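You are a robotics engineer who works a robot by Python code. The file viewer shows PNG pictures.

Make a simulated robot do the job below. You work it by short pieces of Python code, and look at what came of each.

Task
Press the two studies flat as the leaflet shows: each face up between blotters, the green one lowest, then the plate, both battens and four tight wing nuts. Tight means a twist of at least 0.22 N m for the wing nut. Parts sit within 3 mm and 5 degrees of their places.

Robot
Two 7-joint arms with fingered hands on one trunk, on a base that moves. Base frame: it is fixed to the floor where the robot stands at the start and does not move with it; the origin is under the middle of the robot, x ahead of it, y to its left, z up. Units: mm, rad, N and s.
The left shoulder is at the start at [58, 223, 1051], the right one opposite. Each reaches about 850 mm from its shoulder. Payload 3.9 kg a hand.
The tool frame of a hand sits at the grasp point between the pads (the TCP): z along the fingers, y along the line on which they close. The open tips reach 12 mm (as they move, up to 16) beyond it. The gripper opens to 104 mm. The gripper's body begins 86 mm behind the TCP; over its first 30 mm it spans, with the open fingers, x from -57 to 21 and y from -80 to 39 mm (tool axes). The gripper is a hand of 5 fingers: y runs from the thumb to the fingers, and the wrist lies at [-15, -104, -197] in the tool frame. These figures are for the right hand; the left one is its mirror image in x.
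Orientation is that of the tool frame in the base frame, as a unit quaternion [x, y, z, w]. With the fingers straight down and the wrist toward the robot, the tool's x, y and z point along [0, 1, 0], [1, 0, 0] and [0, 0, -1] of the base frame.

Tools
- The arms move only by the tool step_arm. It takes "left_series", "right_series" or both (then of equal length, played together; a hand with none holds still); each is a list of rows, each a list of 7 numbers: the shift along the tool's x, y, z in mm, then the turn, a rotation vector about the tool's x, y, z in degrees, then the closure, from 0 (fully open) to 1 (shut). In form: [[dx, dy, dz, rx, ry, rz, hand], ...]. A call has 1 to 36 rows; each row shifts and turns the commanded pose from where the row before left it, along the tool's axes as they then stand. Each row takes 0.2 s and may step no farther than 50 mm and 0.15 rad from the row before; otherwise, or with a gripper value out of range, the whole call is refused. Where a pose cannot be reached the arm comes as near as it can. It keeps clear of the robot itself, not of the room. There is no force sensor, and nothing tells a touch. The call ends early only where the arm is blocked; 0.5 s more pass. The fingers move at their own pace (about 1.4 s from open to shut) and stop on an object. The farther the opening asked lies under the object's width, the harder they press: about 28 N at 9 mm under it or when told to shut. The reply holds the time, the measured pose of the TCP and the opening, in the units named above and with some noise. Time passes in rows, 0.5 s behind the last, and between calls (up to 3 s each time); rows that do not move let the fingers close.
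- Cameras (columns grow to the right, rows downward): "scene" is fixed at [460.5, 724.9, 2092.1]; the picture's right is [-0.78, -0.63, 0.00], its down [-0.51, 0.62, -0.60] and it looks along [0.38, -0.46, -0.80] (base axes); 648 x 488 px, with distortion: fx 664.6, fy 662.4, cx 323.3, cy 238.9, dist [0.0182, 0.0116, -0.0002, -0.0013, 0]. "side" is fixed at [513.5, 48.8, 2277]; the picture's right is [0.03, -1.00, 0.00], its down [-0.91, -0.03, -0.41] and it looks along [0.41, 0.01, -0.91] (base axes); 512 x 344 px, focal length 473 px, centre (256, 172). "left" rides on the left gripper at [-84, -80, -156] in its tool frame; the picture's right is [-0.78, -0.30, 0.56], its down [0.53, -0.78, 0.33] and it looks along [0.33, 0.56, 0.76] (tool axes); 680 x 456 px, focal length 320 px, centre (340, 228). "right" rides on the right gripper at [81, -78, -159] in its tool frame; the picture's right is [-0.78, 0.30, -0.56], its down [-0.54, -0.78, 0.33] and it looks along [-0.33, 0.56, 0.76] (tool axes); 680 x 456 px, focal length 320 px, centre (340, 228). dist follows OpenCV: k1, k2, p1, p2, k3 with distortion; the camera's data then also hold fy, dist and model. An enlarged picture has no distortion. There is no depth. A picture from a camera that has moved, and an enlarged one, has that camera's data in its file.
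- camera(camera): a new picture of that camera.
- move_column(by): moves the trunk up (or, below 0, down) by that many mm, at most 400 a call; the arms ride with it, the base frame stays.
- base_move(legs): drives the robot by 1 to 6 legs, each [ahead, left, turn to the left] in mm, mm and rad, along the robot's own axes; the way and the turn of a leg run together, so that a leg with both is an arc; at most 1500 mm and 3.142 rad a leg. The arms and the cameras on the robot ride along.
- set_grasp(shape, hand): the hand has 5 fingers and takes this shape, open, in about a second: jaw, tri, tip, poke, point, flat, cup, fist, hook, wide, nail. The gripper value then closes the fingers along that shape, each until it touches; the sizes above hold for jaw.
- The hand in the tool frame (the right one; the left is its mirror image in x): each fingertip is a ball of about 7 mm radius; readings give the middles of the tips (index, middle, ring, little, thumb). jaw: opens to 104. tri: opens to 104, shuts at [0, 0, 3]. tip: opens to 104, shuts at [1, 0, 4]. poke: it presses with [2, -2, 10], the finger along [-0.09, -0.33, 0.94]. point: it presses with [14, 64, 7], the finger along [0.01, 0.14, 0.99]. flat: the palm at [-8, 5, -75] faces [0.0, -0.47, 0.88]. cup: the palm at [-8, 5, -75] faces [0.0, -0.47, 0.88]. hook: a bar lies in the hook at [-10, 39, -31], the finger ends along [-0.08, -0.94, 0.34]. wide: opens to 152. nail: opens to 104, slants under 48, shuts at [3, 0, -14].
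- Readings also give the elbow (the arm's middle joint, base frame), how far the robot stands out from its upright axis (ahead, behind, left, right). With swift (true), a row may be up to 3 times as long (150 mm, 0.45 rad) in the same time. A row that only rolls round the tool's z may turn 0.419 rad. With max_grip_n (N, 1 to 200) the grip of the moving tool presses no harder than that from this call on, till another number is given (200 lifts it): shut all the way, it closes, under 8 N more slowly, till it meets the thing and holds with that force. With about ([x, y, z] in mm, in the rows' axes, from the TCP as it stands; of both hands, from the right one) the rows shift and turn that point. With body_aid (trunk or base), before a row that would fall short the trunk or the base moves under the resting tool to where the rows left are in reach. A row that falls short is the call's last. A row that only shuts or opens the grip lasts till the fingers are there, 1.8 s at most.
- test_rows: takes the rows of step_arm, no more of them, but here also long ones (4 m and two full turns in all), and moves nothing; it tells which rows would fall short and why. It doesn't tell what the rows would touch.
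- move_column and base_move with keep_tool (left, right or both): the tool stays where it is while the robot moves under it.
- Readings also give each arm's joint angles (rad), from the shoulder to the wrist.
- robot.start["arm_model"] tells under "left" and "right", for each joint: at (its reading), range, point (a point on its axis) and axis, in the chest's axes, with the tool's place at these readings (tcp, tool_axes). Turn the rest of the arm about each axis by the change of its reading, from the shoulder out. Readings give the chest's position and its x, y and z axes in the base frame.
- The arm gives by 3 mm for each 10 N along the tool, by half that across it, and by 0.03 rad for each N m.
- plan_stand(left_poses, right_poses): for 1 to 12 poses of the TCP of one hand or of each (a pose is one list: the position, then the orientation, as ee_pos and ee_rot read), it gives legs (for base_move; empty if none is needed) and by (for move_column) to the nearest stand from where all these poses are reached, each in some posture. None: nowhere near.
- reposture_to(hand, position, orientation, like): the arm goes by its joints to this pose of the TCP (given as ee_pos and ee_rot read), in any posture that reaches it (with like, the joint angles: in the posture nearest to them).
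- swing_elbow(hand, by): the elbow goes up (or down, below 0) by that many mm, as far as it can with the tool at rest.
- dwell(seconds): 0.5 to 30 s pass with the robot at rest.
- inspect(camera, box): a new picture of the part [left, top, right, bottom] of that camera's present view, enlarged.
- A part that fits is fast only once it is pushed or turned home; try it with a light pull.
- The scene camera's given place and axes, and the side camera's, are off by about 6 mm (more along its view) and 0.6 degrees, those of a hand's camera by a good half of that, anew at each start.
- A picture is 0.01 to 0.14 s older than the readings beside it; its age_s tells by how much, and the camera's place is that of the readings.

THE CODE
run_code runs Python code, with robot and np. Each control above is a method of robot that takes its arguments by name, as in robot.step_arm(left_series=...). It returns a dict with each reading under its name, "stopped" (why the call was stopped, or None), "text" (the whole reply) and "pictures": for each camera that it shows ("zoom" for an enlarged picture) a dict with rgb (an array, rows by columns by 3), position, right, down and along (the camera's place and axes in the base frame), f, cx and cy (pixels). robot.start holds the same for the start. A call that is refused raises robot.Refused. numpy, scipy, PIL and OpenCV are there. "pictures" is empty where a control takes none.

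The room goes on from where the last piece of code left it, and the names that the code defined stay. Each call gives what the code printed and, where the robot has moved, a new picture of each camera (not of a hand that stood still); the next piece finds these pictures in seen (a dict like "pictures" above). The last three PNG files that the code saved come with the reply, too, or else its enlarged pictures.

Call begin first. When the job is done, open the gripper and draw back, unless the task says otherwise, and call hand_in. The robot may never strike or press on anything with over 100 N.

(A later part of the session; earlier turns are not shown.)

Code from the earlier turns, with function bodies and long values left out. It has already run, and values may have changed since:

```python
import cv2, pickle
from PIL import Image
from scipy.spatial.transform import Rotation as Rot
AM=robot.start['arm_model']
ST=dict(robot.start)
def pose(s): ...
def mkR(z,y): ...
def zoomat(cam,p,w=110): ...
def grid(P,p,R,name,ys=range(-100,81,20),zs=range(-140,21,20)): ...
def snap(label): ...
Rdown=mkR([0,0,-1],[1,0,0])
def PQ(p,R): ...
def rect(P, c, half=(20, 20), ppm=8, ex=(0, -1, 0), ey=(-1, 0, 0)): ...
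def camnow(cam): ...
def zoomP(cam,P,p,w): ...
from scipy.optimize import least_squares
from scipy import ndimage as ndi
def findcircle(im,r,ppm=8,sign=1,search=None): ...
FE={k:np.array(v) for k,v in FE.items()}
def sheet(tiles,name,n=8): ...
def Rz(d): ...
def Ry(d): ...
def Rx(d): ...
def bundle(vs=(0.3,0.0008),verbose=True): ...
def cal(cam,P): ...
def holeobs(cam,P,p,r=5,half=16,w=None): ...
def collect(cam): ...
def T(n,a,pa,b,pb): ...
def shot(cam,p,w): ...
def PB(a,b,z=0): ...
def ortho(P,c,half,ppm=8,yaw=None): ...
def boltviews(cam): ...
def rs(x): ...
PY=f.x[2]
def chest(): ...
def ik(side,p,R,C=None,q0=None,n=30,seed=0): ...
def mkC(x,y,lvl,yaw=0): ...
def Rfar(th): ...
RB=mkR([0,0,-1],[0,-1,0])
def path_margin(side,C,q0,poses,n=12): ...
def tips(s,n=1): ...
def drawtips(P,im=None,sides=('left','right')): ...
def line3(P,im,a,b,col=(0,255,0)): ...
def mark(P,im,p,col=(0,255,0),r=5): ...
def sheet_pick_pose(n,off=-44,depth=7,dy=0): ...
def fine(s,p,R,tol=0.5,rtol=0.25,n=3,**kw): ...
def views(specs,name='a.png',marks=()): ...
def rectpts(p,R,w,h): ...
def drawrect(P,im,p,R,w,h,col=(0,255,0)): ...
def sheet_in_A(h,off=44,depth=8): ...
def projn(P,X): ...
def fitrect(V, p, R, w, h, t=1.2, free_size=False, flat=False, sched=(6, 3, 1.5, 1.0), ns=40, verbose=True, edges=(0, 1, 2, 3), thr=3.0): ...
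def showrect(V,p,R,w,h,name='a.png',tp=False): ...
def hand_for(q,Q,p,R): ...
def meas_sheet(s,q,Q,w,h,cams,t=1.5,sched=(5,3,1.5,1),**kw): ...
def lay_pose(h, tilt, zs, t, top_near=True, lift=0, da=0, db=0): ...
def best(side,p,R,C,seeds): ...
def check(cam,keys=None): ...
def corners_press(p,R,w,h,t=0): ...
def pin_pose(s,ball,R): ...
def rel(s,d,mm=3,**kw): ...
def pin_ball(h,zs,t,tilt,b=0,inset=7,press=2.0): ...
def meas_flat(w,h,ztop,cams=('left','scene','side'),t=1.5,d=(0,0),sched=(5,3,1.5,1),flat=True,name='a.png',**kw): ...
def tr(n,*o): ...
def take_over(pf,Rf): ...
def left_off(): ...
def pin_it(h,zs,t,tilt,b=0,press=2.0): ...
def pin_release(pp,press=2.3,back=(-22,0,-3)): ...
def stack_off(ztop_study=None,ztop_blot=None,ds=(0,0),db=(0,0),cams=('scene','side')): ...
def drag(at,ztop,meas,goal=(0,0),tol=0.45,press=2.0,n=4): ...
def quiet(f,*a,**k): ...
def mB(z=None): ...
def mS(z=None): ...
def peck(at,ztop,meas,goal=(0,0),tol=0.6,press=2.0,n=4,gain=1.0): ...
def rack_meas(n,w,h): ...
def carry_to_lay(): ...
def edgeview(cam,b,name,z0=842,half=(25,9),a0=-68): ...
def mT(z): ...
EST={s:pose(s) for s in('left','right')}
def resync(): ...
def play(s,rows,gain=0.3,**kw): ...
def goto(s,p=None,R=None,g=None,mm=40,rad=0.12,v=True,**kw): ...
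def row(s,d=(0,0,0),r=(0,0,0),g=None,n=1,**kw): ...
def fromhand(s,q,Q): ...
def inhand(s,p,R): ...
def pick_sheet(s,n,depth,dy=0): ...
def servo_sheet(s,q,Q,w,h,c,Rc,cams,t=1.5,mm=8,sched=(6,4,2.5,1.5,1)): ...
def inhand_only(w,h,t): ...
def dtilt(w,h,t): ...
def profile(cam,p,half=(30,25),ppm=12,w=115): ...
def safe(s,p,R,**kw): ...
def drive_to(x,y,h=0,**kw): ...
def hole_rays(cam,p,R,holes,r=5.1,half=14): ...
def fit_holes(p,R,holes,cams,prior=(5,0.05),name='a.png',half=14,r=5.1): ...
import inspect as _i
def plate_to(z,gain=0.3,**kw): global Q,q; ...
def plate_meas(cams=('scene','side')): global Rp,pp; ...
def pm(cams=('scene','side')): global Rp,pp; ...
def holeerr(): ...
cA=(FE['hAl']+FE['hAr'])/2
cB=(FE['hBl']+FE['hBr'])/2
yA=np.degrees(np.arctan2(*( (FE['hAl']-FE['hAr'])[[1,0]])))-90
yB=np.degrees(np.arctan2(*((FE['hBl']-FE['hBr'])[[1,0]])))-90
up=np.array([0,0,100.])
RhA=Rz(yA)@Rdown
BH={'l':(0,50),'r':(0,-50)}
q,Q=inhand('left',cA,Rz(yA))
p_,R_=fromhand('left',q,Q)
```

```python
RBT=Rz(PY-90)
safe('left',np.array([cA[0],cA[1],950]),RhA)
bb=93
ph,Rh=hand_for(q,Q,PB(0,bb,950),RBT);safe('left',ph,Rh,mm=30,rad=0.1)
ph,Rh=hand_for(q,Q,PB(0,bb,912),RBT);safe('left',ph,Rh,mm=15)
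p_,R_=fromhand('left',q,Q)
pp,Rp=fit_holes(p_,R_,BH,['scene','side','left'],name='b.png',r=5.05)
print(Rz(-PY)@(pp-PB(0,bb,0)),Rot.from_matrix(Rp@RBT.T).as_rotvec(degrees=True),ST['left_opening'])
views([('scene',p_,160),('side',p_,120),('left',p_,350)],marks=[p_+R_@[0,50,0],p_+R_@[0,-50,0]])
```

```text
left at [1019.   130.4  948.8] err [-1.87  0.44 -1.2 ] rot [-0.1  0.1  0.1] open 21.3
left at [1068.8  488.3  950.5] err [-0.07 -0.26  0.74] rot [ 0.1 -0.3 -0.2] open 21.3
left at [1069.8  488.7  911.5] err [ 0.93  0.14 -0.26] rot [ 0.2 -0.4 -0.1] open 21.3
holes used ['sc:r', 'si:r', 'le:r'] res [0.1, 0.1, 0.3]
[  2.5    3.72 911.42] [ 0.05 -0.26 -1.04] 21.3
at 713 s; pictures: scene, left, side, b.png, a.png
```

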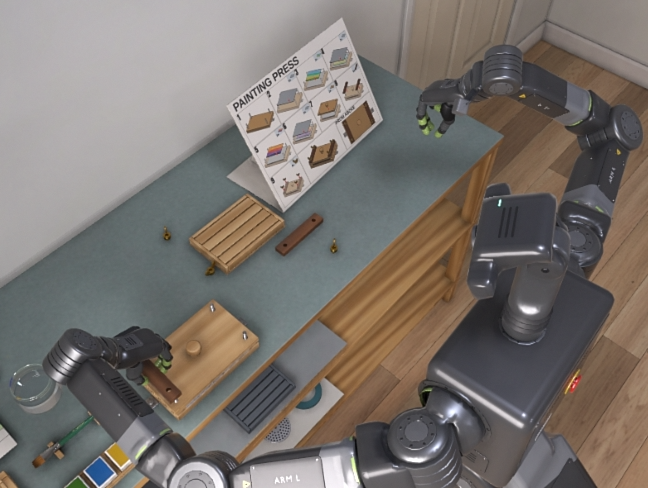

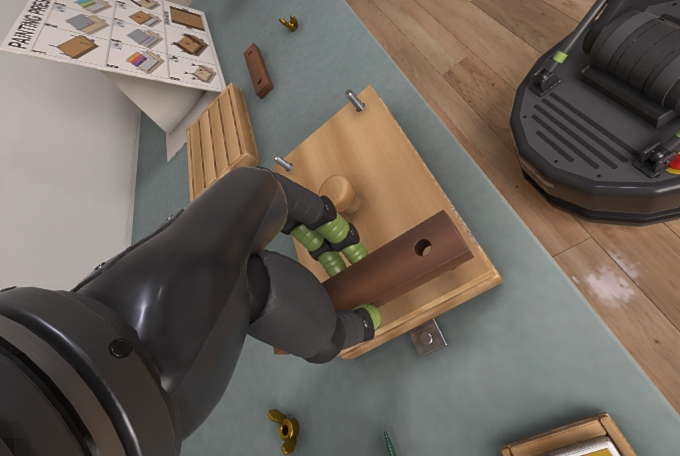

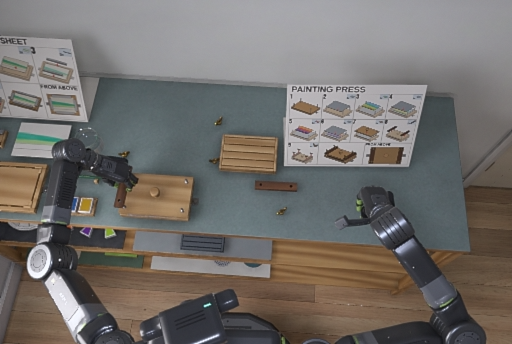

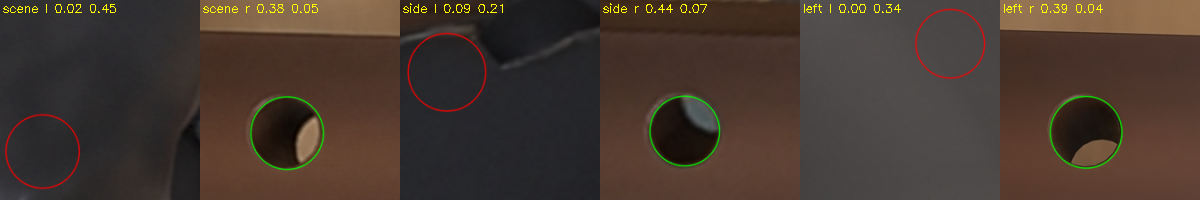

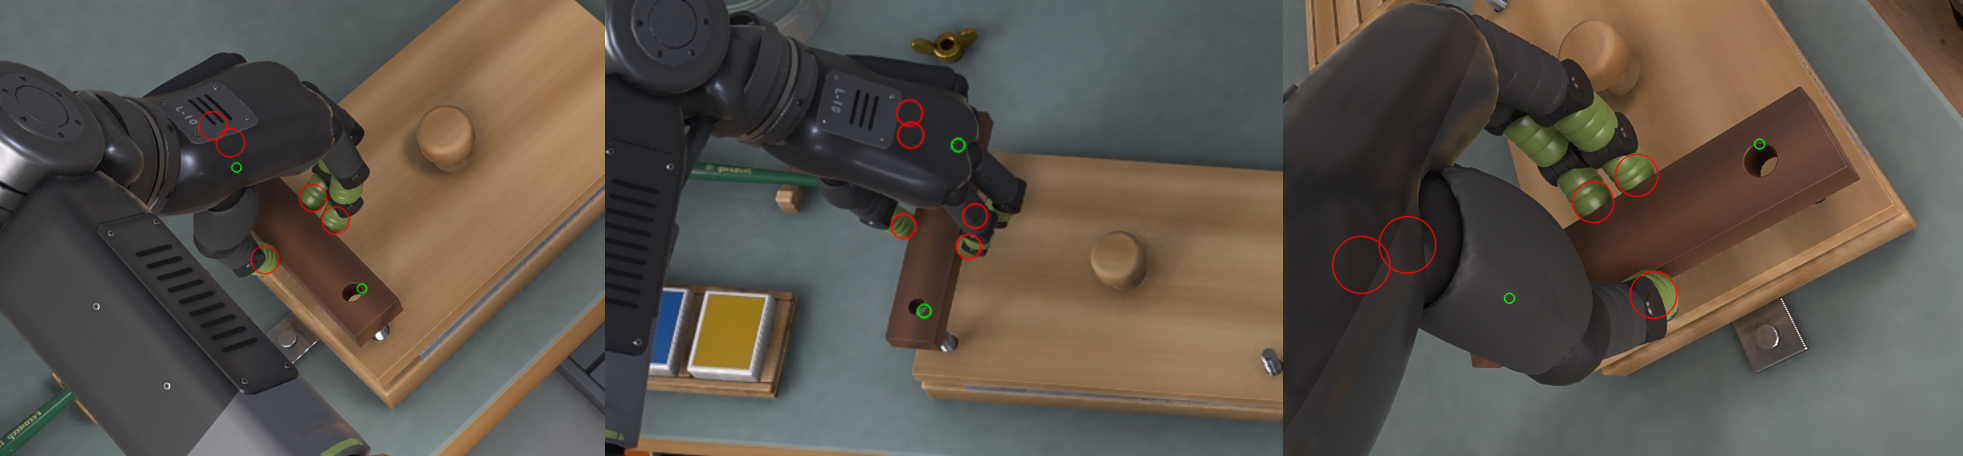

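```python
def batview(p,R,cams=('scene','side','left'),name='a.png',ppm=7):
    ims=[];out={}
    for c in cams:
        a=shot(c,p,{'scene':125,'side':90,'left':400,'right':300}[c])
        im=rect(a,p,(85,26),ppm,ex=R@[0,-1,0],ey=R@[-1,0,0]).copy();out[c]=(a,im.copy())
        im=np.clip(im.astype(float)*1.6,0,255).astype(np.uint8)
        cx,cy=85*ppm,26*ppm
        for sx in(-1,1):
            cv2.circle(im,(cx+sx*50*ppm,cy),5*ppm,(0,255,0),1,cv2.LINE_AA)
        for x in range(-70,71,10):
            for sy in(-1,1): cv2.line(im,(cx+x*ppm-6,cy+sy*14*ppm),(cx+x*ppm+6,cy+sy*14*ppm),(0,255,0),1)
        for sx in(-1,1):
            for y in (-10,0,10): cv2.line(im,(cx+sx*70*ppm,cy+y*ppm-6),(cx+sx*70*ppm,cy+y*ppm+6),(0,255,0),1)
        ims.append(im)
    Image.fromarray(np.vstack(ims)).save(name);return out
o=batview(pp,Rp)
```

```text
at 713 s; pictures: a.png
```

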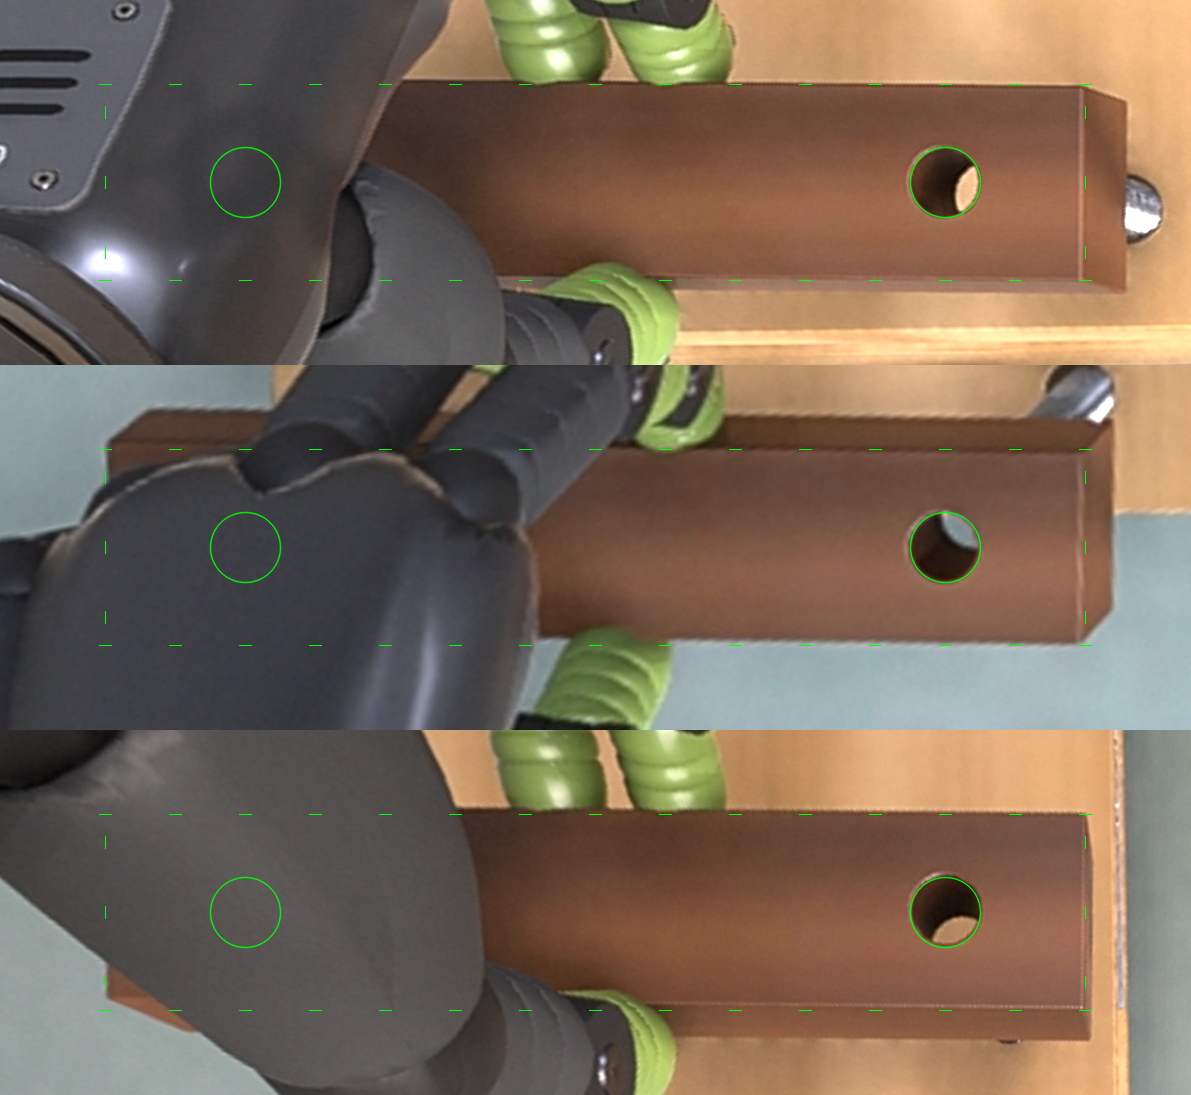

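```python
import io,contextlib
def bm(cams=('scene','side'),v=True):
    global pp,Rp
    V=[shot(c,pp,{'scene':125,'side':90,'left':400,'right':300}[c]) for c in cams]
    p1,R1,w,h=fitrect(V,pp,Rp,27.6,139.6,t=11.7,sched=(3,1.5,0.8),ns=60,verbose=v,thr=4)
    with contextlib.redirect_stdout(io.StringIO()) as f:
        pp,Rp=fit_holes(p1,R1,BH,cams,name='b.png',r=5.05,prior=(0.3,0.002),half=10)
    print(f.getvalue().strip(),'edge-hole',(pp-p1).round(2))
    print('bat',Rz(-PY)@(pp-PB(0,bb,0)),Rot.from_matrix(Rz(-PY)@Rp@RBT.T@Rz(PY)).as_rotvec(degrees=True),'holes',[(Rz(-PY)@(pp+Rp@[0,s*50,-12]-PB(s*50,bb,0))).round(2).tolist() for s in(1,-1)],ST['left_opening'])
    return max(np.linalg.norm((pp+Rp@[0,s*50,-12]-PB(s*50,bb,0))[:2]) for s in(1,-1))
def bat_to(z,gain=0,**kw):
    global q,Q,pp,Rp
    q,Q=inhand('left',pp,Rp)
    ph,Rh=hand_for(q,Q,PB(0,bb,z),RBT)
    r=goto('left',ph,Rh,mm=6,rad=0.03,gain=gain,v=False,**kw);pp,Rp=fromhand('left',q,Q);return r
bm();bm(('scene','side','left'));bm()
bat_to(898);bm()
o=batview(pp,Rp)
```

```text
fit [1071.96  491.1   910.62] size 27.6 139.6 inliers [[60, 43, 6, 32], [60, 28, 15, 7]] med 0.12
holes used ['sc:r', 'si:r'] res [0.1, 0.2] edge-hole [0.18 0.45 1.01]
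bat [  2.74   3.4  911.62] [ 1.84 -1.25 -1.35] holes [[2.98, 2.59, 900.71], [3.03, 4.99, 898.56]] 21.3
fit [1071.41  491.24  911.57] size 27.6 139.6 inliers [[58, 44, 7, 19], [60, 4, 13, 30], [60, 32, 10, 21]] med 0.15
holes used ['sc:r', 'si:r', 'le:r'] res [0.0, 0.1, 0.3] edge-hole [0.45 0.06 0.21]
bat [  2.47   3.14 911.78] [-0.88 -0.62 -1.71] holes [[2.57, 1.46, 900.33], [2.62, 4.44, 899.23]] 21.3
fit [1071.88  491.2   911.33] size 27.6 139.6 inliers [[59, 43, 12, 34], [60, 23, 5, 13]] med 0.11
holes used ['sc:r', 'si:r'] res [0.1, 0.2] edge-hole [0.23 0.48 1.02]
bat [  2.71   3.53 912.35] [ 2.3  -2.1  -1.17] holes [[3.11, 2.95, 902.17], [3.2, 5.07, 898.56]] 21.3
fit [1068.42  488.04  896.77] size 27.6 139.6 inliers [[55, 41, 9, 38], [55, 33, 17, 3]] med 0.14
holes used ['sc:r', 'si:r'] res [0.1, 0.1] edge-hole [0.49 0.27 0.33]
bat [ -0.33   0.01 897.1 ] [-7.24  0.92 -0.31] holes [[-0.53, -1.82, 884.41], [-0.52, -1.18, 885.98]] 21.3
at 714 s; pictures: scene, left, side, b.png, a.png
```

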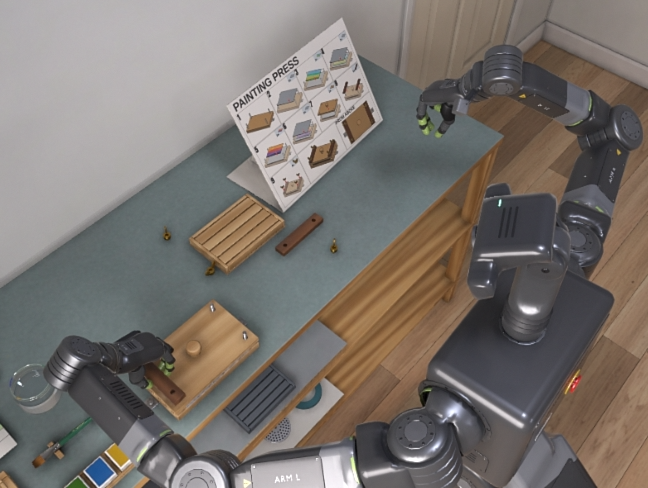

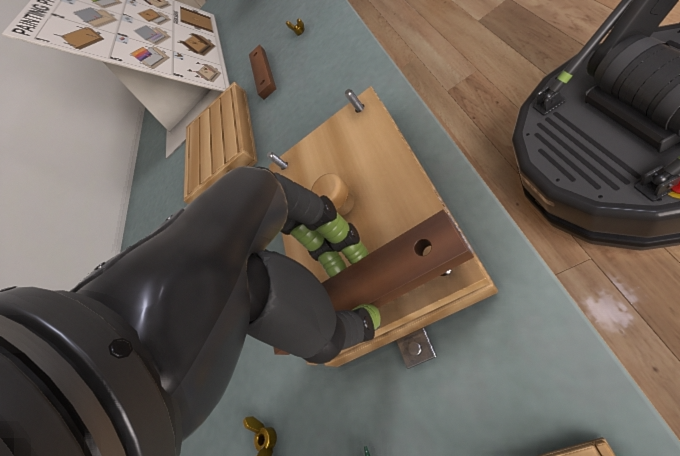

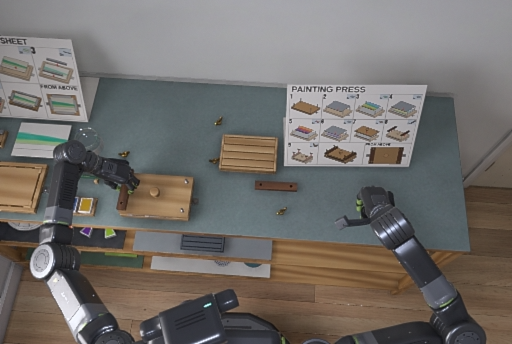

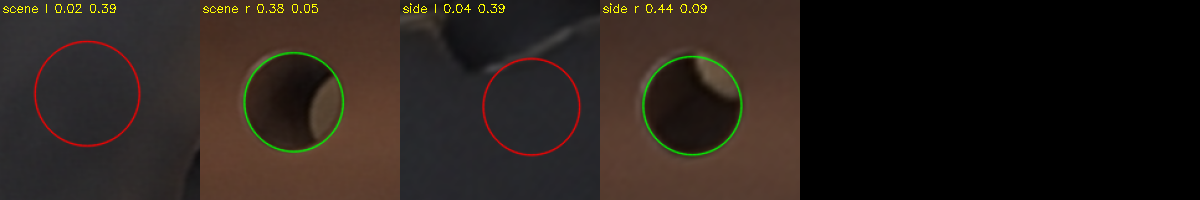

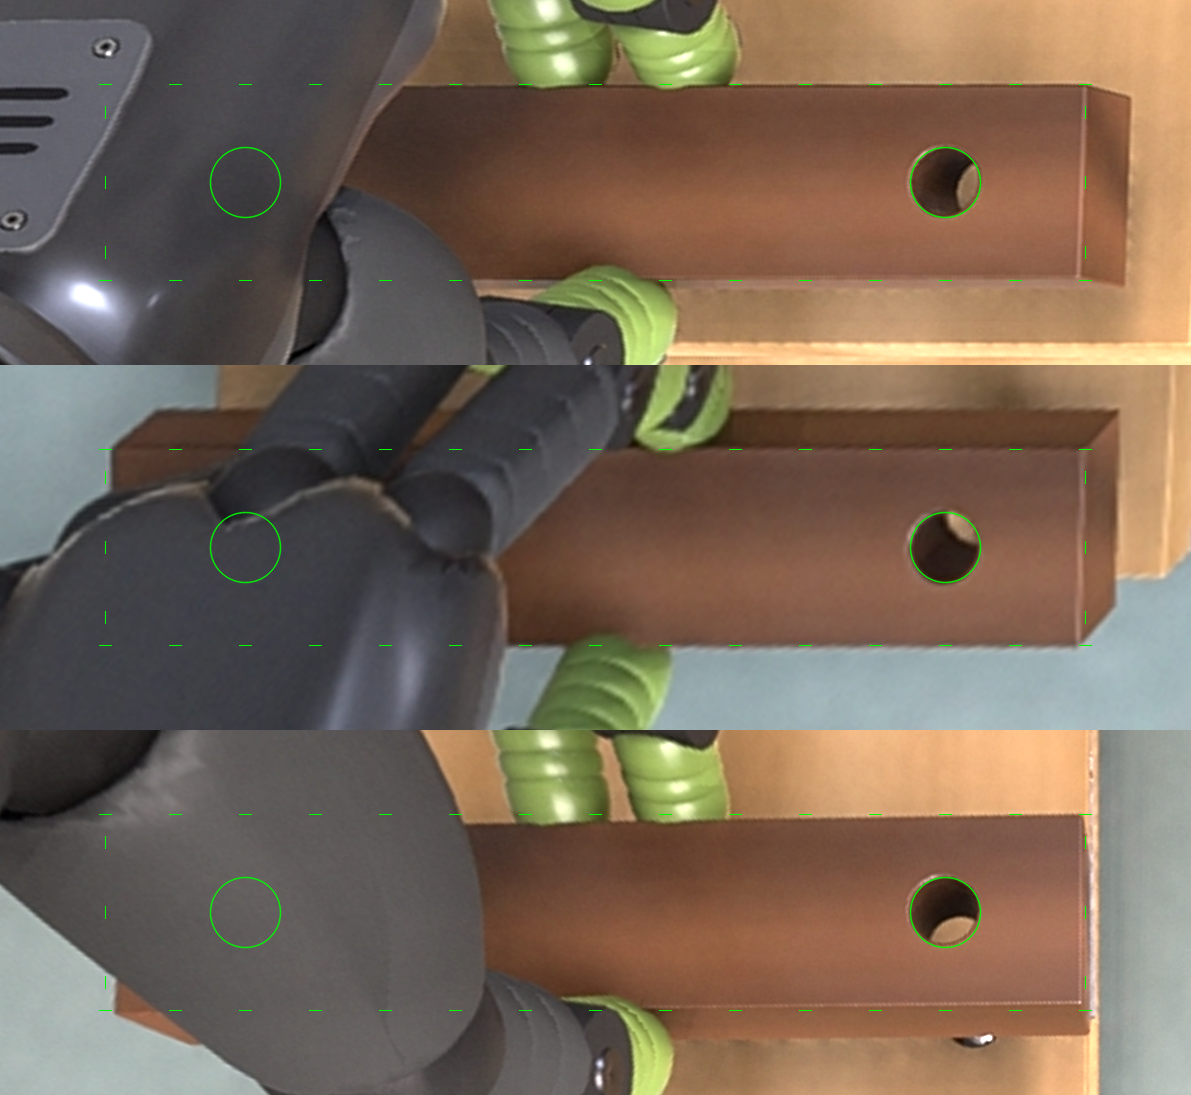

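```python
def fitbat(p,R,cams=('scene','side','left'),w=27.8,h=139.6,t=11.8,tiltprior=None):
    V=[shot(c,p,{'scene':125,'side':90,'left':400,'right':300}[c]) for c in cams]
    rays=[]
    for vi,c in enumerate(cams):
        o,tl=hole_rays(c,p,R,BH,r=5.05,half=11);rays+=[(vi,)+x for x in o]
    G=[cv2.GaussianBlur(a['rgb'].astype(np.float32),(0,0),0.9) for a in V]
    C=np.array([(-1,-1),(1,-1),(1,1),(-1,1)])*0.5;x=np.zeros(12)
    def un(x,vi):
        P=p+x[:3];RR=Rot.from_rotvec(x[3:6]).as_matrix()@R
        if cams[vi] in('left','right'): P=P+x[6:9];RR=Rot.from_rotvec(x[9:12]).as_matrix()@RR
        return P,RR
    for rng in (2.5,1.2,0.7):
        M=[]
        for vi,a in enumerate(V):
            P,RR=un(x,vi);Hh,Ww=a['rgb'].shape[:2];cc,_=projn(a,P)
            for e in range(4):
                ns=16 if e%2==0 else 70;s=np.linspace(0.06 if e%2==0 else 0.015,0.94 if e%2==0 else 0.985,ns)
                l=C[e][None]*(1-s[:,None])+C[(e+1)%4][None]*s[:,None]
                X=P+np.column_stack([l*[w,h],np.zeros(ns)])@RR.T
                u,z=projn(a,X);d=u[-1]-u[0];n=np.array([d[1],-d[0]])/np.linalg.norm(d)
                if (u.mean(0)-cc)@n<0: n=-n
                u2,_=projn(a,X-t*RR[:,2]);dz=-0.2
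                if ((u2-u)@n).mean()>0: u=u2;dz=-t
                for i in range(ns):
                    pxmm=a['f']/z[i];k=max(2.0,rng*pxmm);o=np.arange(-k,k+.01,0.25);U=u[i]+o[:,None]*n-0.5
                    if U.min()<8 or U[:,0].max()>Ww-8 or U[:,1].max()>Hh-8: continue
                    pr=np.stack([ndi.map_coordinates(G[vi][...,c],[U[:,1],U[:,0]],order=1) for c in range(3)],-1)
                    g=np.linalg.norm(pr[4:]-pr[:-4],axis=1);j=g.argmax()
                    if g[j]<4 or j==0 or j==len(g)-1: continue
                    ui=u[i]+(o[2:-2][j]-0.9*pxmm)*n-0.5;ci=G[vi][int(round(ui[1])),int(round(ui[0]))]
                    uo=u[i]+(o[2:-2][j]+0.9*pxmm)*n-0.5;co=G[vi][int(round(uo[1])),int(round(uo[0]))]
                    if not(ci[0]>1.22*ci[1] and ci[0]>1.3*ci[2]) or co.sum()<ci.sum()*1.15: continue
                    m=g>0.7*g[j];lo=j;hi=j
                    while lo>0 and m[lo-1]: lo-=1
                    while hi<len(g)-1 and m[hi+1]: hi+=1
                    oo=(o[2:-2][lo:hi+1]*g[lo:hi+1]).sum()/g[lo:hi+1].sum()
                    M.append((vi,l[i,0],l[i,1],dz,*(u[i]+oo*n),*n,z[i]/a['f'],e))
        M=np.array(M)
        def res(x):
            out=np.zeros(len(M));ex=[]
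            for vi,a in enumerate(V):
                P,RR=un(x,vi);k=M[:,0]==vi
                if k.any():
                    X=P+np.column_stack([M[k,1]*w,M[k,2]*h,M[k,3]])@RR.T
                    out[k]=((projn(a,X)[0]-M[k,4:6])*M[k,6:8]).sum(1)*M[k,8]/0.4
            for vi,c,k,o,d in rays:
                P,RR=un(x,vi);v=P+RR@[*BH[k],0]-o;ex+=list((v-d*(v@d))/0.08)
            ex+=list(x[6:9]/0.8)+list(x[9:]/0.004)+list(x[:3]/5)
            if tiltprior is not None: ex+=list(((Rot.from_rotvec(x[3:6]).as_matrix()@R)[:2,2]-tiltprior[:2])/0.015)
            return np.r_[out,ex]
        f=least_squares(res,x,loss='soft_l1',f_scale=1.0,x_scale=[1,1,1,.01,.01,.01]*2);x=f.x
    print('inl',[[int(((M[:,0]==vi)&(M[:,9]==e)&(abs(f.fun[:len(M)])<1)).sum()) for e in range(4)] for vi in range(len(V))],'holes',[r[1][:2]+r[2] for r in rays],'cam',x[6:9].round(1))
    return p+x[:3],Rot.from_rotvec(x[3:6]).as_matrix()@R
def bm(prior=True):
    global pp,Rp
    pp,Rp=fitbat(pp,Rp,tiltprior=(-pose('left')[1][:,2]) if prior else None)
    print('bat',Rz(-PY)@(pp-PB(0,bb,0)),Rot.from_matrix(Rz(-PY)@Rp@RBT.T@Rz(PY)).as_rotvec(degrees=True),'holes',[(Rz(-PY)@(pp+Rp@[0,s*50,-12]-PB(s*50,bb,0))).round(2).tolist() for s in(1,-1)],ST['left_opening'])
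    return max(np.linalg.norm((pp+Rp@[0,s*50,-12]-PB(s*50,bb,0))[:2]) for s in(1,-1))
pp,Rp=fromhand('left',q,Q);print(Rot.from_matrix(pose('left')[1]@RB.T).as_rotvec(degrees=True))
bm();bm();bm(False)
o=batview(pp,Rp)
```

```text
[-2.41  2.29 -1.49]
inl [[5, 44, 0, 39], [13, 28, 3, 30], [16, 43, 3, 16]] holes ['scr', 'sir', 'ler'] cam [0.4 1.5 0.7]
bat [ -0.84  -0.04 897.29] [-7.97  1.56 -0.19] holes [[-1.18, -1.95, 884.07], [-1.15, -1.44, 886.76]] 21.3
inl [[5, 45, 0, 39], [14, 29, 2, 32], [16, 42, 3, 16]] holes ['scr', 'sir', 'ler'] cam [0.4 1.5 0.6]
bat [ -0.84  -0.01 897.34] [-8.07  1.66 -0.18] holes [[-1.21, -1.95, 884.04], [-1.17, -1.44, 886.9]] 21.3
inl [[5, 45, 0, 39], [13, 29, 3, 32], [16, 42, 3, 15]] holes ['scr', 'sir', 'ler'] cam [0.4 1.6 0.6]
bat [ -0.84   0.   897.4 ] [-8.28  1.58 -0.2 ] holes [[-1.19, -2.0, 884.17], [-1.15, -1.46, 886.9]] 21.3
at 714 s; pictures: a.png
```

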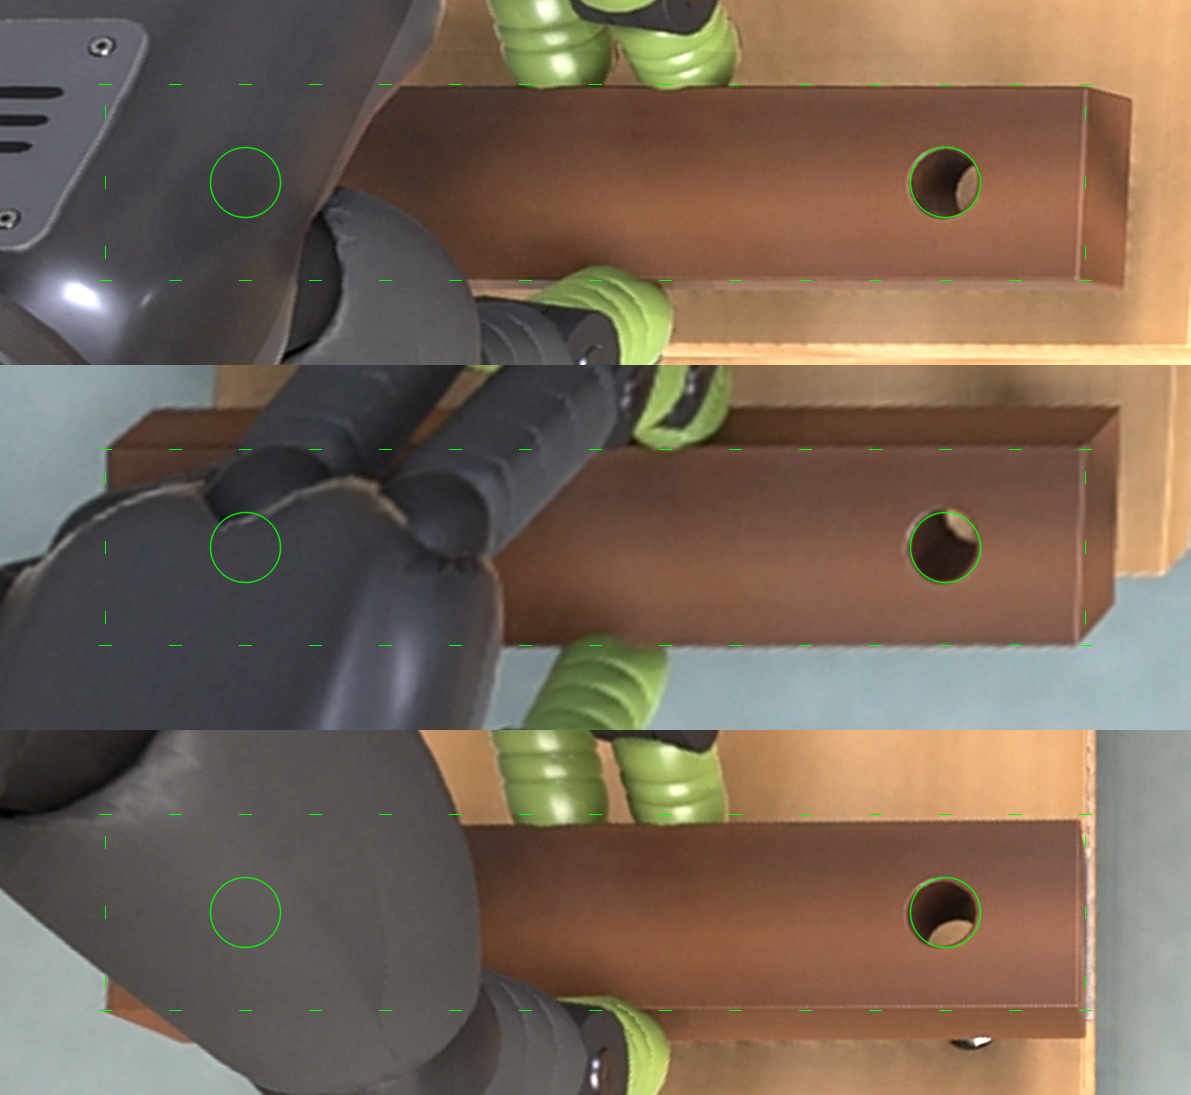

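```python
src=_i.getsource(fitbat).replace('/0.015)','/0.001)');exec(src)
pp,Rp=fromhand('left',q,Q);bm();bm()
for i in range(3):
    bat_to(897);e=bm()
    if e<0.7: break
print(Rot.from_matrix(pose('left')[1]@RB.T).as_rotvec(degrees=True))
o=batview(pp,Rp)
```

```text
inl [[15, 47, 0, 5], [16, 18, 0, 36], [16, 44, 0, 16]] holes ['scr', 'sir', 'ler'] cam [0.3 1.3 2.2]
bat [ -0.76  -0.22 896.25] [-2.5   2.18 -0.2 ] holes [[-1.25, -0.96, 882.37], [-1.18, -0.52, 886.16]] 21.3
inl [[15, 47, 0, 5], [16, 18, 0, 35], [16, 44, 3, 16]] holes ['scr', 'sir', 'ler'] cam [0.3 0.8 1.2]
bat [ -0.77  -0.21 896.33] [-2.5   2.19 -0.22] holes [[-1.26, -0.97, 882.44], [-1.19, -0.5, 886.25]] 21.3
inl [[16, 45, 0, 3], [16, 23, 0, 34], [16, 44, 0, 13]] holes ['scr', 'sir', 'ler'] cam [-0.9 -0.5  1.8]
bat [  0.05  -0.33 896.88] [-0.13 -0.1  -0.46] holes [[0.06, -0.75, 884.96], [0.07, 0.04, 884.79]] 21.3
inl [[16, 45, 0, 3], [16, 24, 0, 33], [16, 44, 0, 18]] holes ['scr', 'sir', 'ler'] cam [-1.1  0.4  2.1]
bat [  0.55  -0.1  896.39] [-0.24 -0.14 -0.1 ] holes [[0.58, -0.23, 884.52], [0.58, -0.06, 884.27]] 21.3
[-0.23 -0.23 -1.03]
at 715 s; pictures: scene, side, a.png
```

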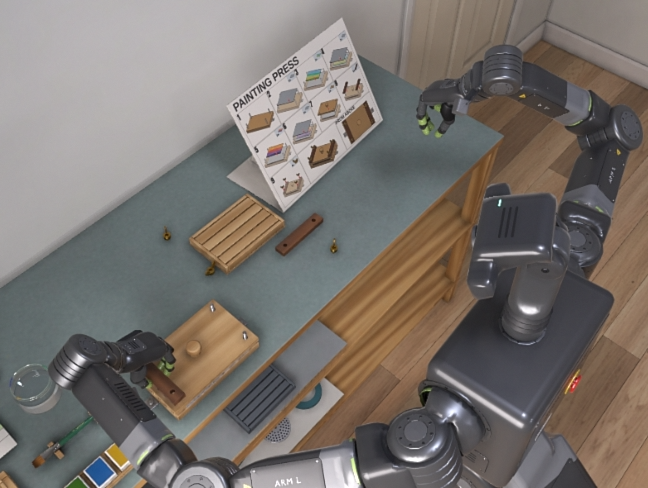

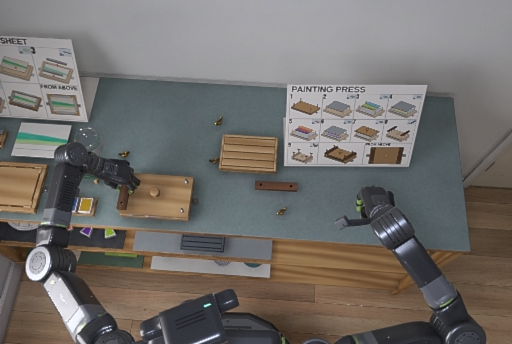

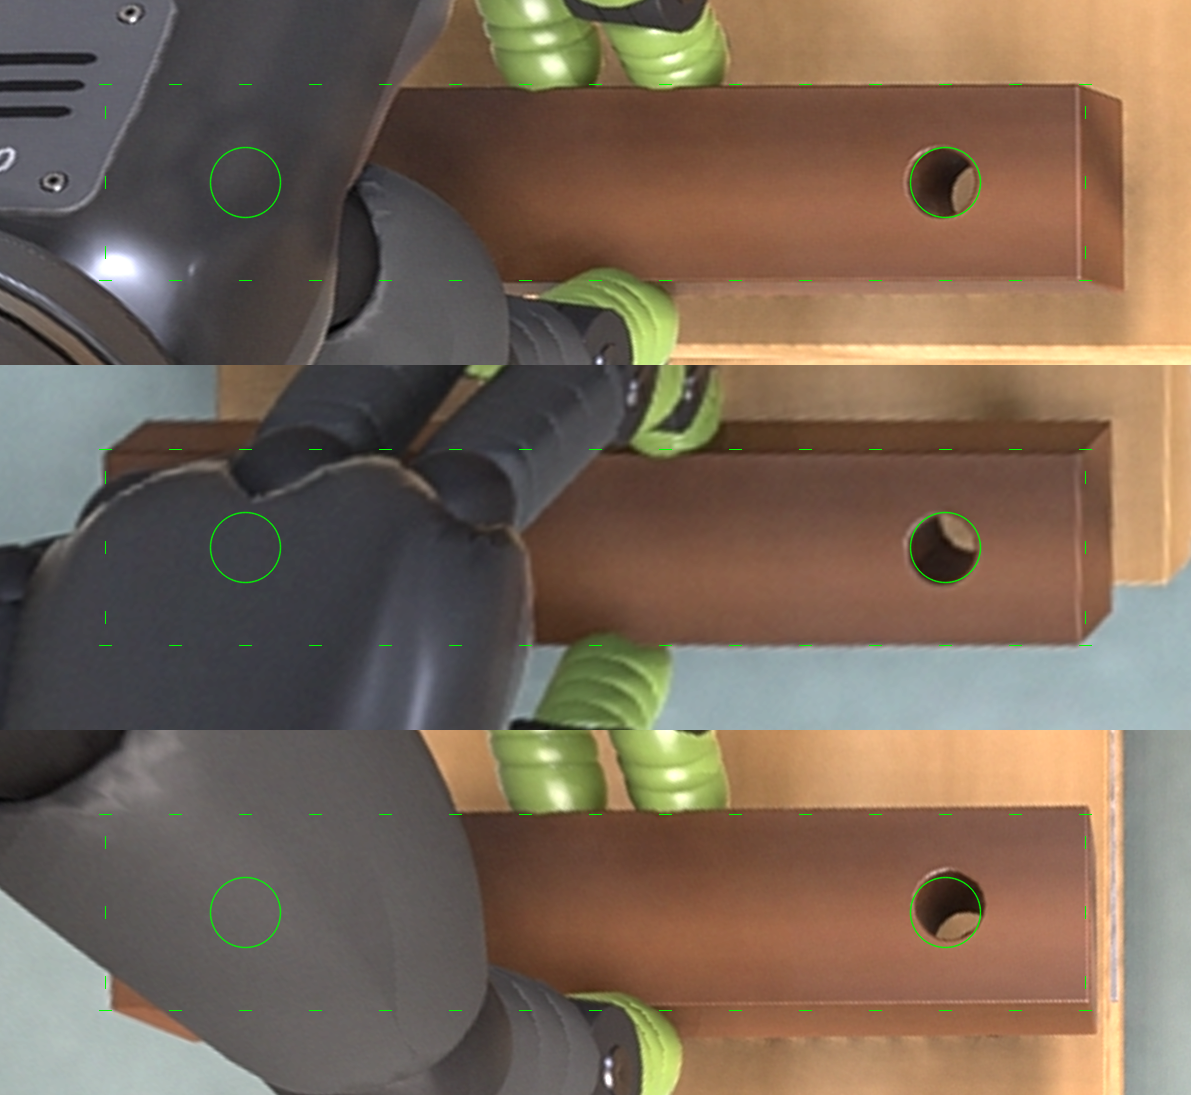

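```python
def bat_down(steps):
    global pp,Rp
    for dz in steps:
        z0=pp[2];row('left',d=(0,0,-dz),n=2,gain=0);pp=pp-[0,0,dz];bm()
        print('hand z err',(pose('left')[0]-EST['left'][0]).round(1))
        if z0-pp[2]<dz-1.8: print('hold');return False
    return True
row('left',d=(-0.5,0,-3),n=1,gain=0);pp=pp-[0.5,0,3];bm()
bat_down((3,4))
o=batview(pp,Rp)
```

```text
inl [[16, 43, 0, 4], [16, 26, 0, 23], [16, 44, 2, 11]] holes ['scr', 'sir', 'ler'] cam [-0.9  0.9  0.5]
bat [ -0.28   0.07 894.47] [-0.24 -0.18  0.05] holes [[-0.25, 0.07, 882.63], [-0.25, -0.02, 882.31]] 21.3
inl [[16, 41, 0, 2], [16, 26, 2, 34], [16, 44, 2, 5]] holes ['scr', 'sir', 'ler'] cam [-1.4 -0.1  0.3]
bat [ -0.07  -0.1  890.55] [-0.24 -0.19  0.02] holes [[-0.03, -0.14, 878.71], [-0.03, -0.17, 878.38]] 21.3
hand z err [ 1.9  0.2 -1.2]
inl [[16, 34, 0, 0], [16, 27, 2, 33], [16, 42, 2, 2]] holes ['scr', 'sir', 'ler'] cam [-0.7  0.2  0.5]
bat [  0.02   0.37 886.68] [-0.24 -0.2  -0.03] holes [[0.06, 0.3, 874.86], [0.06, 0.34, 874.51]] 21.3
hand z err [ 1.   1.5 -1.9]
at 717 s; pictures: scene, left, side, a.png
```

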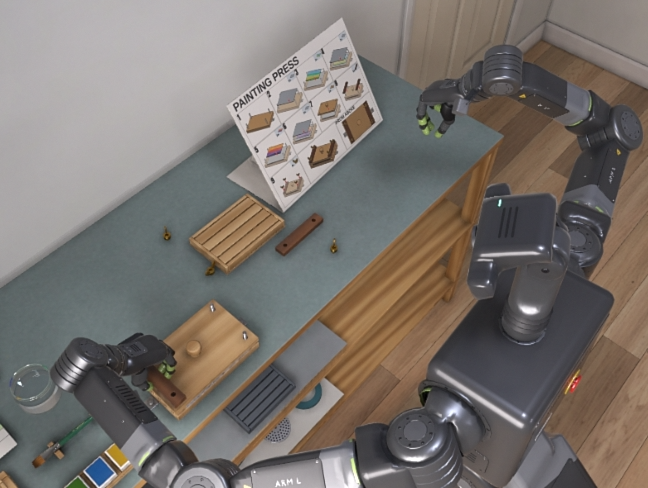

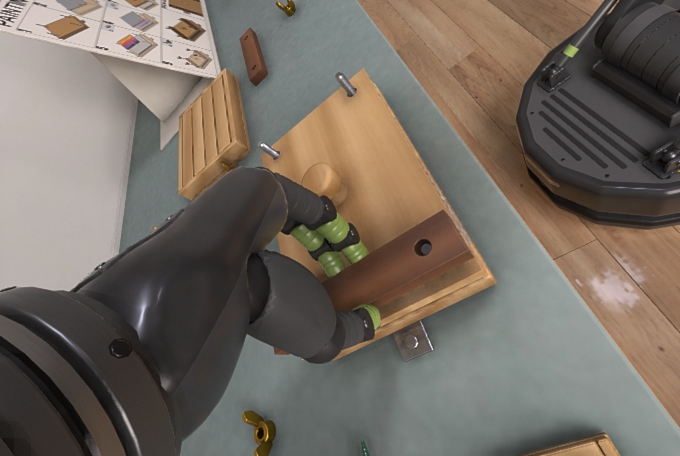

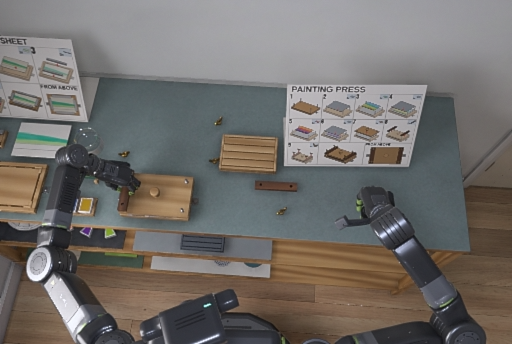

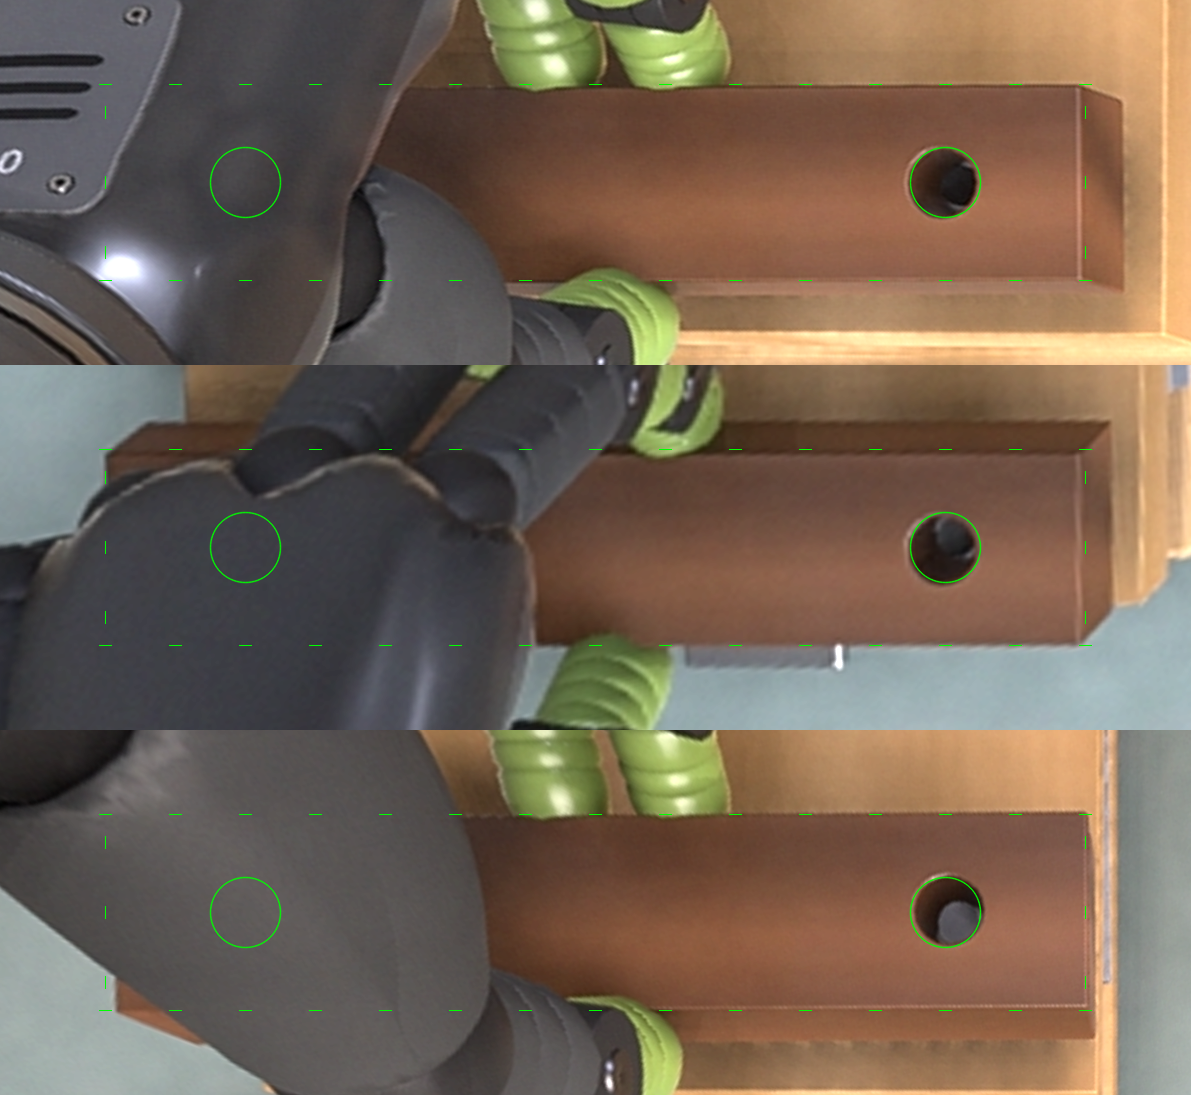

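```python
ok=bat_down((7,5))
if ok:
    row('left',d=(0,0,-(pp[2]-871.6)),n=2,gain=0);pp[2]=871.7;bm()
    row('left',g=0.56,n=1,gain=0)
    row('left',d=(0,0,80),n=4)
    safe('left',np.array([1080,200,1000.]),Rz(-20)@Rdown,mm=35,rad=0.1)
    pp,Rp=fitbat(pp,Rp,cams=('scene','side'),tiltprior=np.array([0,0,1.]));print(Rz(-PY)@(pp-PB(0,bb,0)))
    o=batview(pp,Rp,cams=('scene','side'))
```

```text
inl [[11, 32, 0, 1], [13, 29, 0, 34], [16, 38, 2, 1]] holes ['scr', 'ler'] cam [0.  0.3 0.5]
bat [ -1.39  -0.96 880.48] [-0.23 -0.24 -0.1 ] holes [[-1.33, -1.09, 868.69], [-1.33, -0.92, 868.27]] 21.7
hand z err [ 1.2  0.7 -0.1]
inl [[16, 31, 0, 0], [16, 36, 0, 33], [16, 38, 2, 0]] holes [] cam [-0.5  0.7  0.7]
bat [ -1.19  -0.81 875.87] [-0.22 -0.25 -0.25] holes [[-1.14, -1.07, 864.09], [-1.14, -0.63, 863.65]] 21.7
hand z err [0.5 1.7 0.3]
inl [[16, 32, 0, 0], [16, 36, 0, 32], [16, 39, 0, 23]] holes [] cam [-0.2  2.1  2.5]
bat [ -0.55  -1.1  872.91] [-0.23 -0.23 -0.19] holes [[-0.51, -1.31, 861.11], [-0.51, -0.99, 860.71]] 21.8
left at [1080.7  200.9 1000.7] err [0.7 0.9 0.7] rot [ 0.   0.2 -0.3] open 46.6
inl [[0, 0, 16, 35], [0, 25, 16, 43]] holes [] cam [0. 0. 0.]
[ -1.5   -2.14 876.43]
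at 725 s; pictures: scene, left, side, a.png
```

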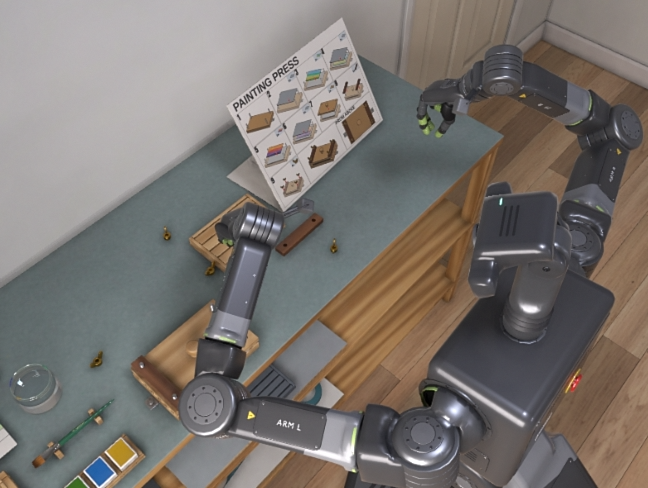

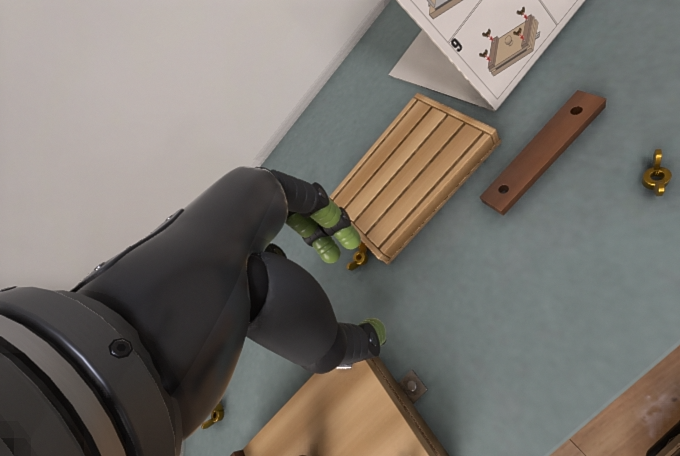

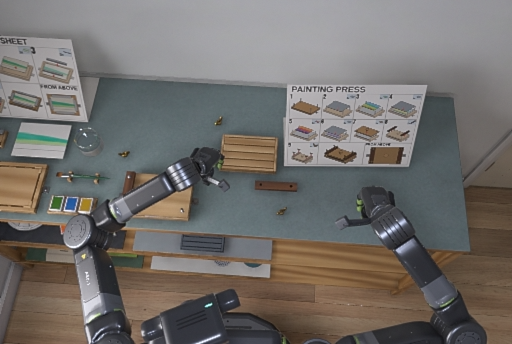

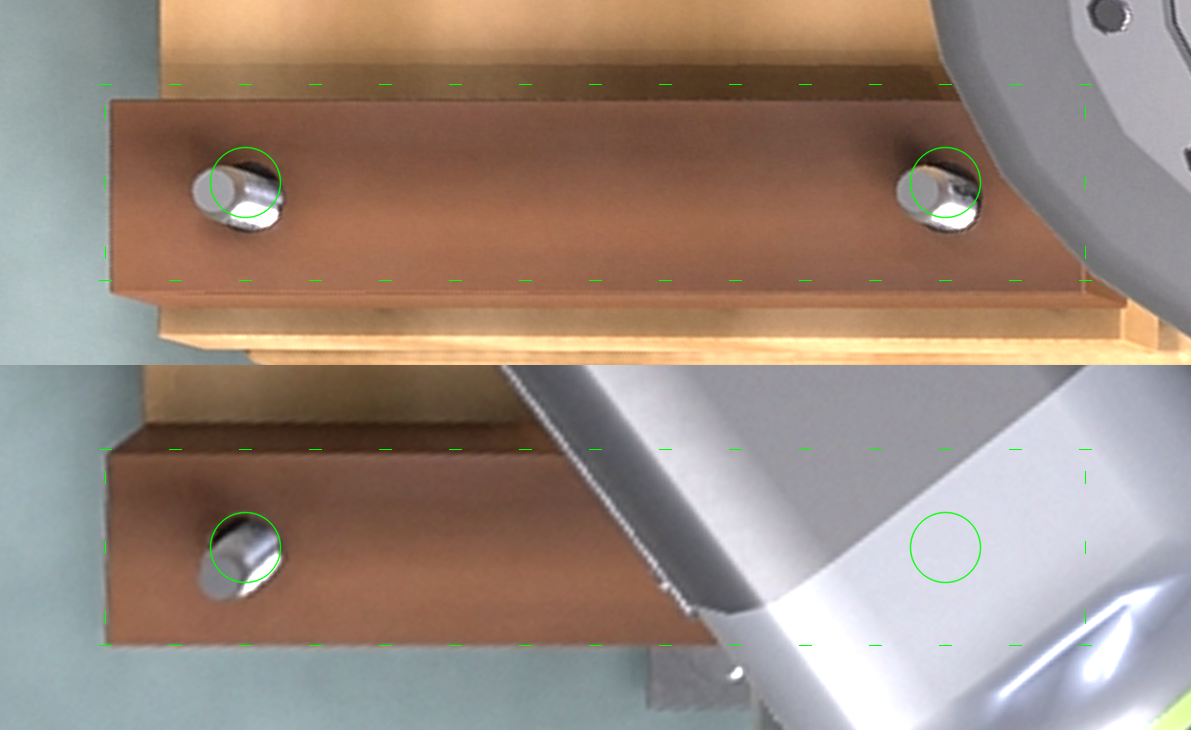

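```python
RhB=Rz(yB)@Rdown
safe('left',np.array([cB[0]-10,cB[1],950.]),RhB,g=0.6)
safe('left',cB+[0,0,35],RhB,mm=20)
print(ST['left_fingertips'],ST['left_joint angles'],ST['left_elbow'])
views([('scene',cB,160),('side',cB,120),('left',cB,450),('right',cB,200)],marks=[cB,cB+[28,0,0]])
```

```text
left at [1104.9    9.8  950.1] err [-1.19  0.27  0.1 ] rot [ 0.   0.  -0.1] open 42.3
left at [1115.6    8.3  868.7] err [-0.49 -1.23 -0.22] rot [-0.2  0.   0. ] open 42.3
[[-8.5, 27.7, 3.9], [8.8, 27.3, 3.9], [25.4, -6.2, -55.6], [36.1, -7.1, -61.6], [0.2, -29.3, 3.1]] [1.47, -0.164, -1.548, 1.004, 0.796, -1.269, 1.246] [875.2, 299.7, 1082.7]
at 728 s; pictures: scene, left, side
```

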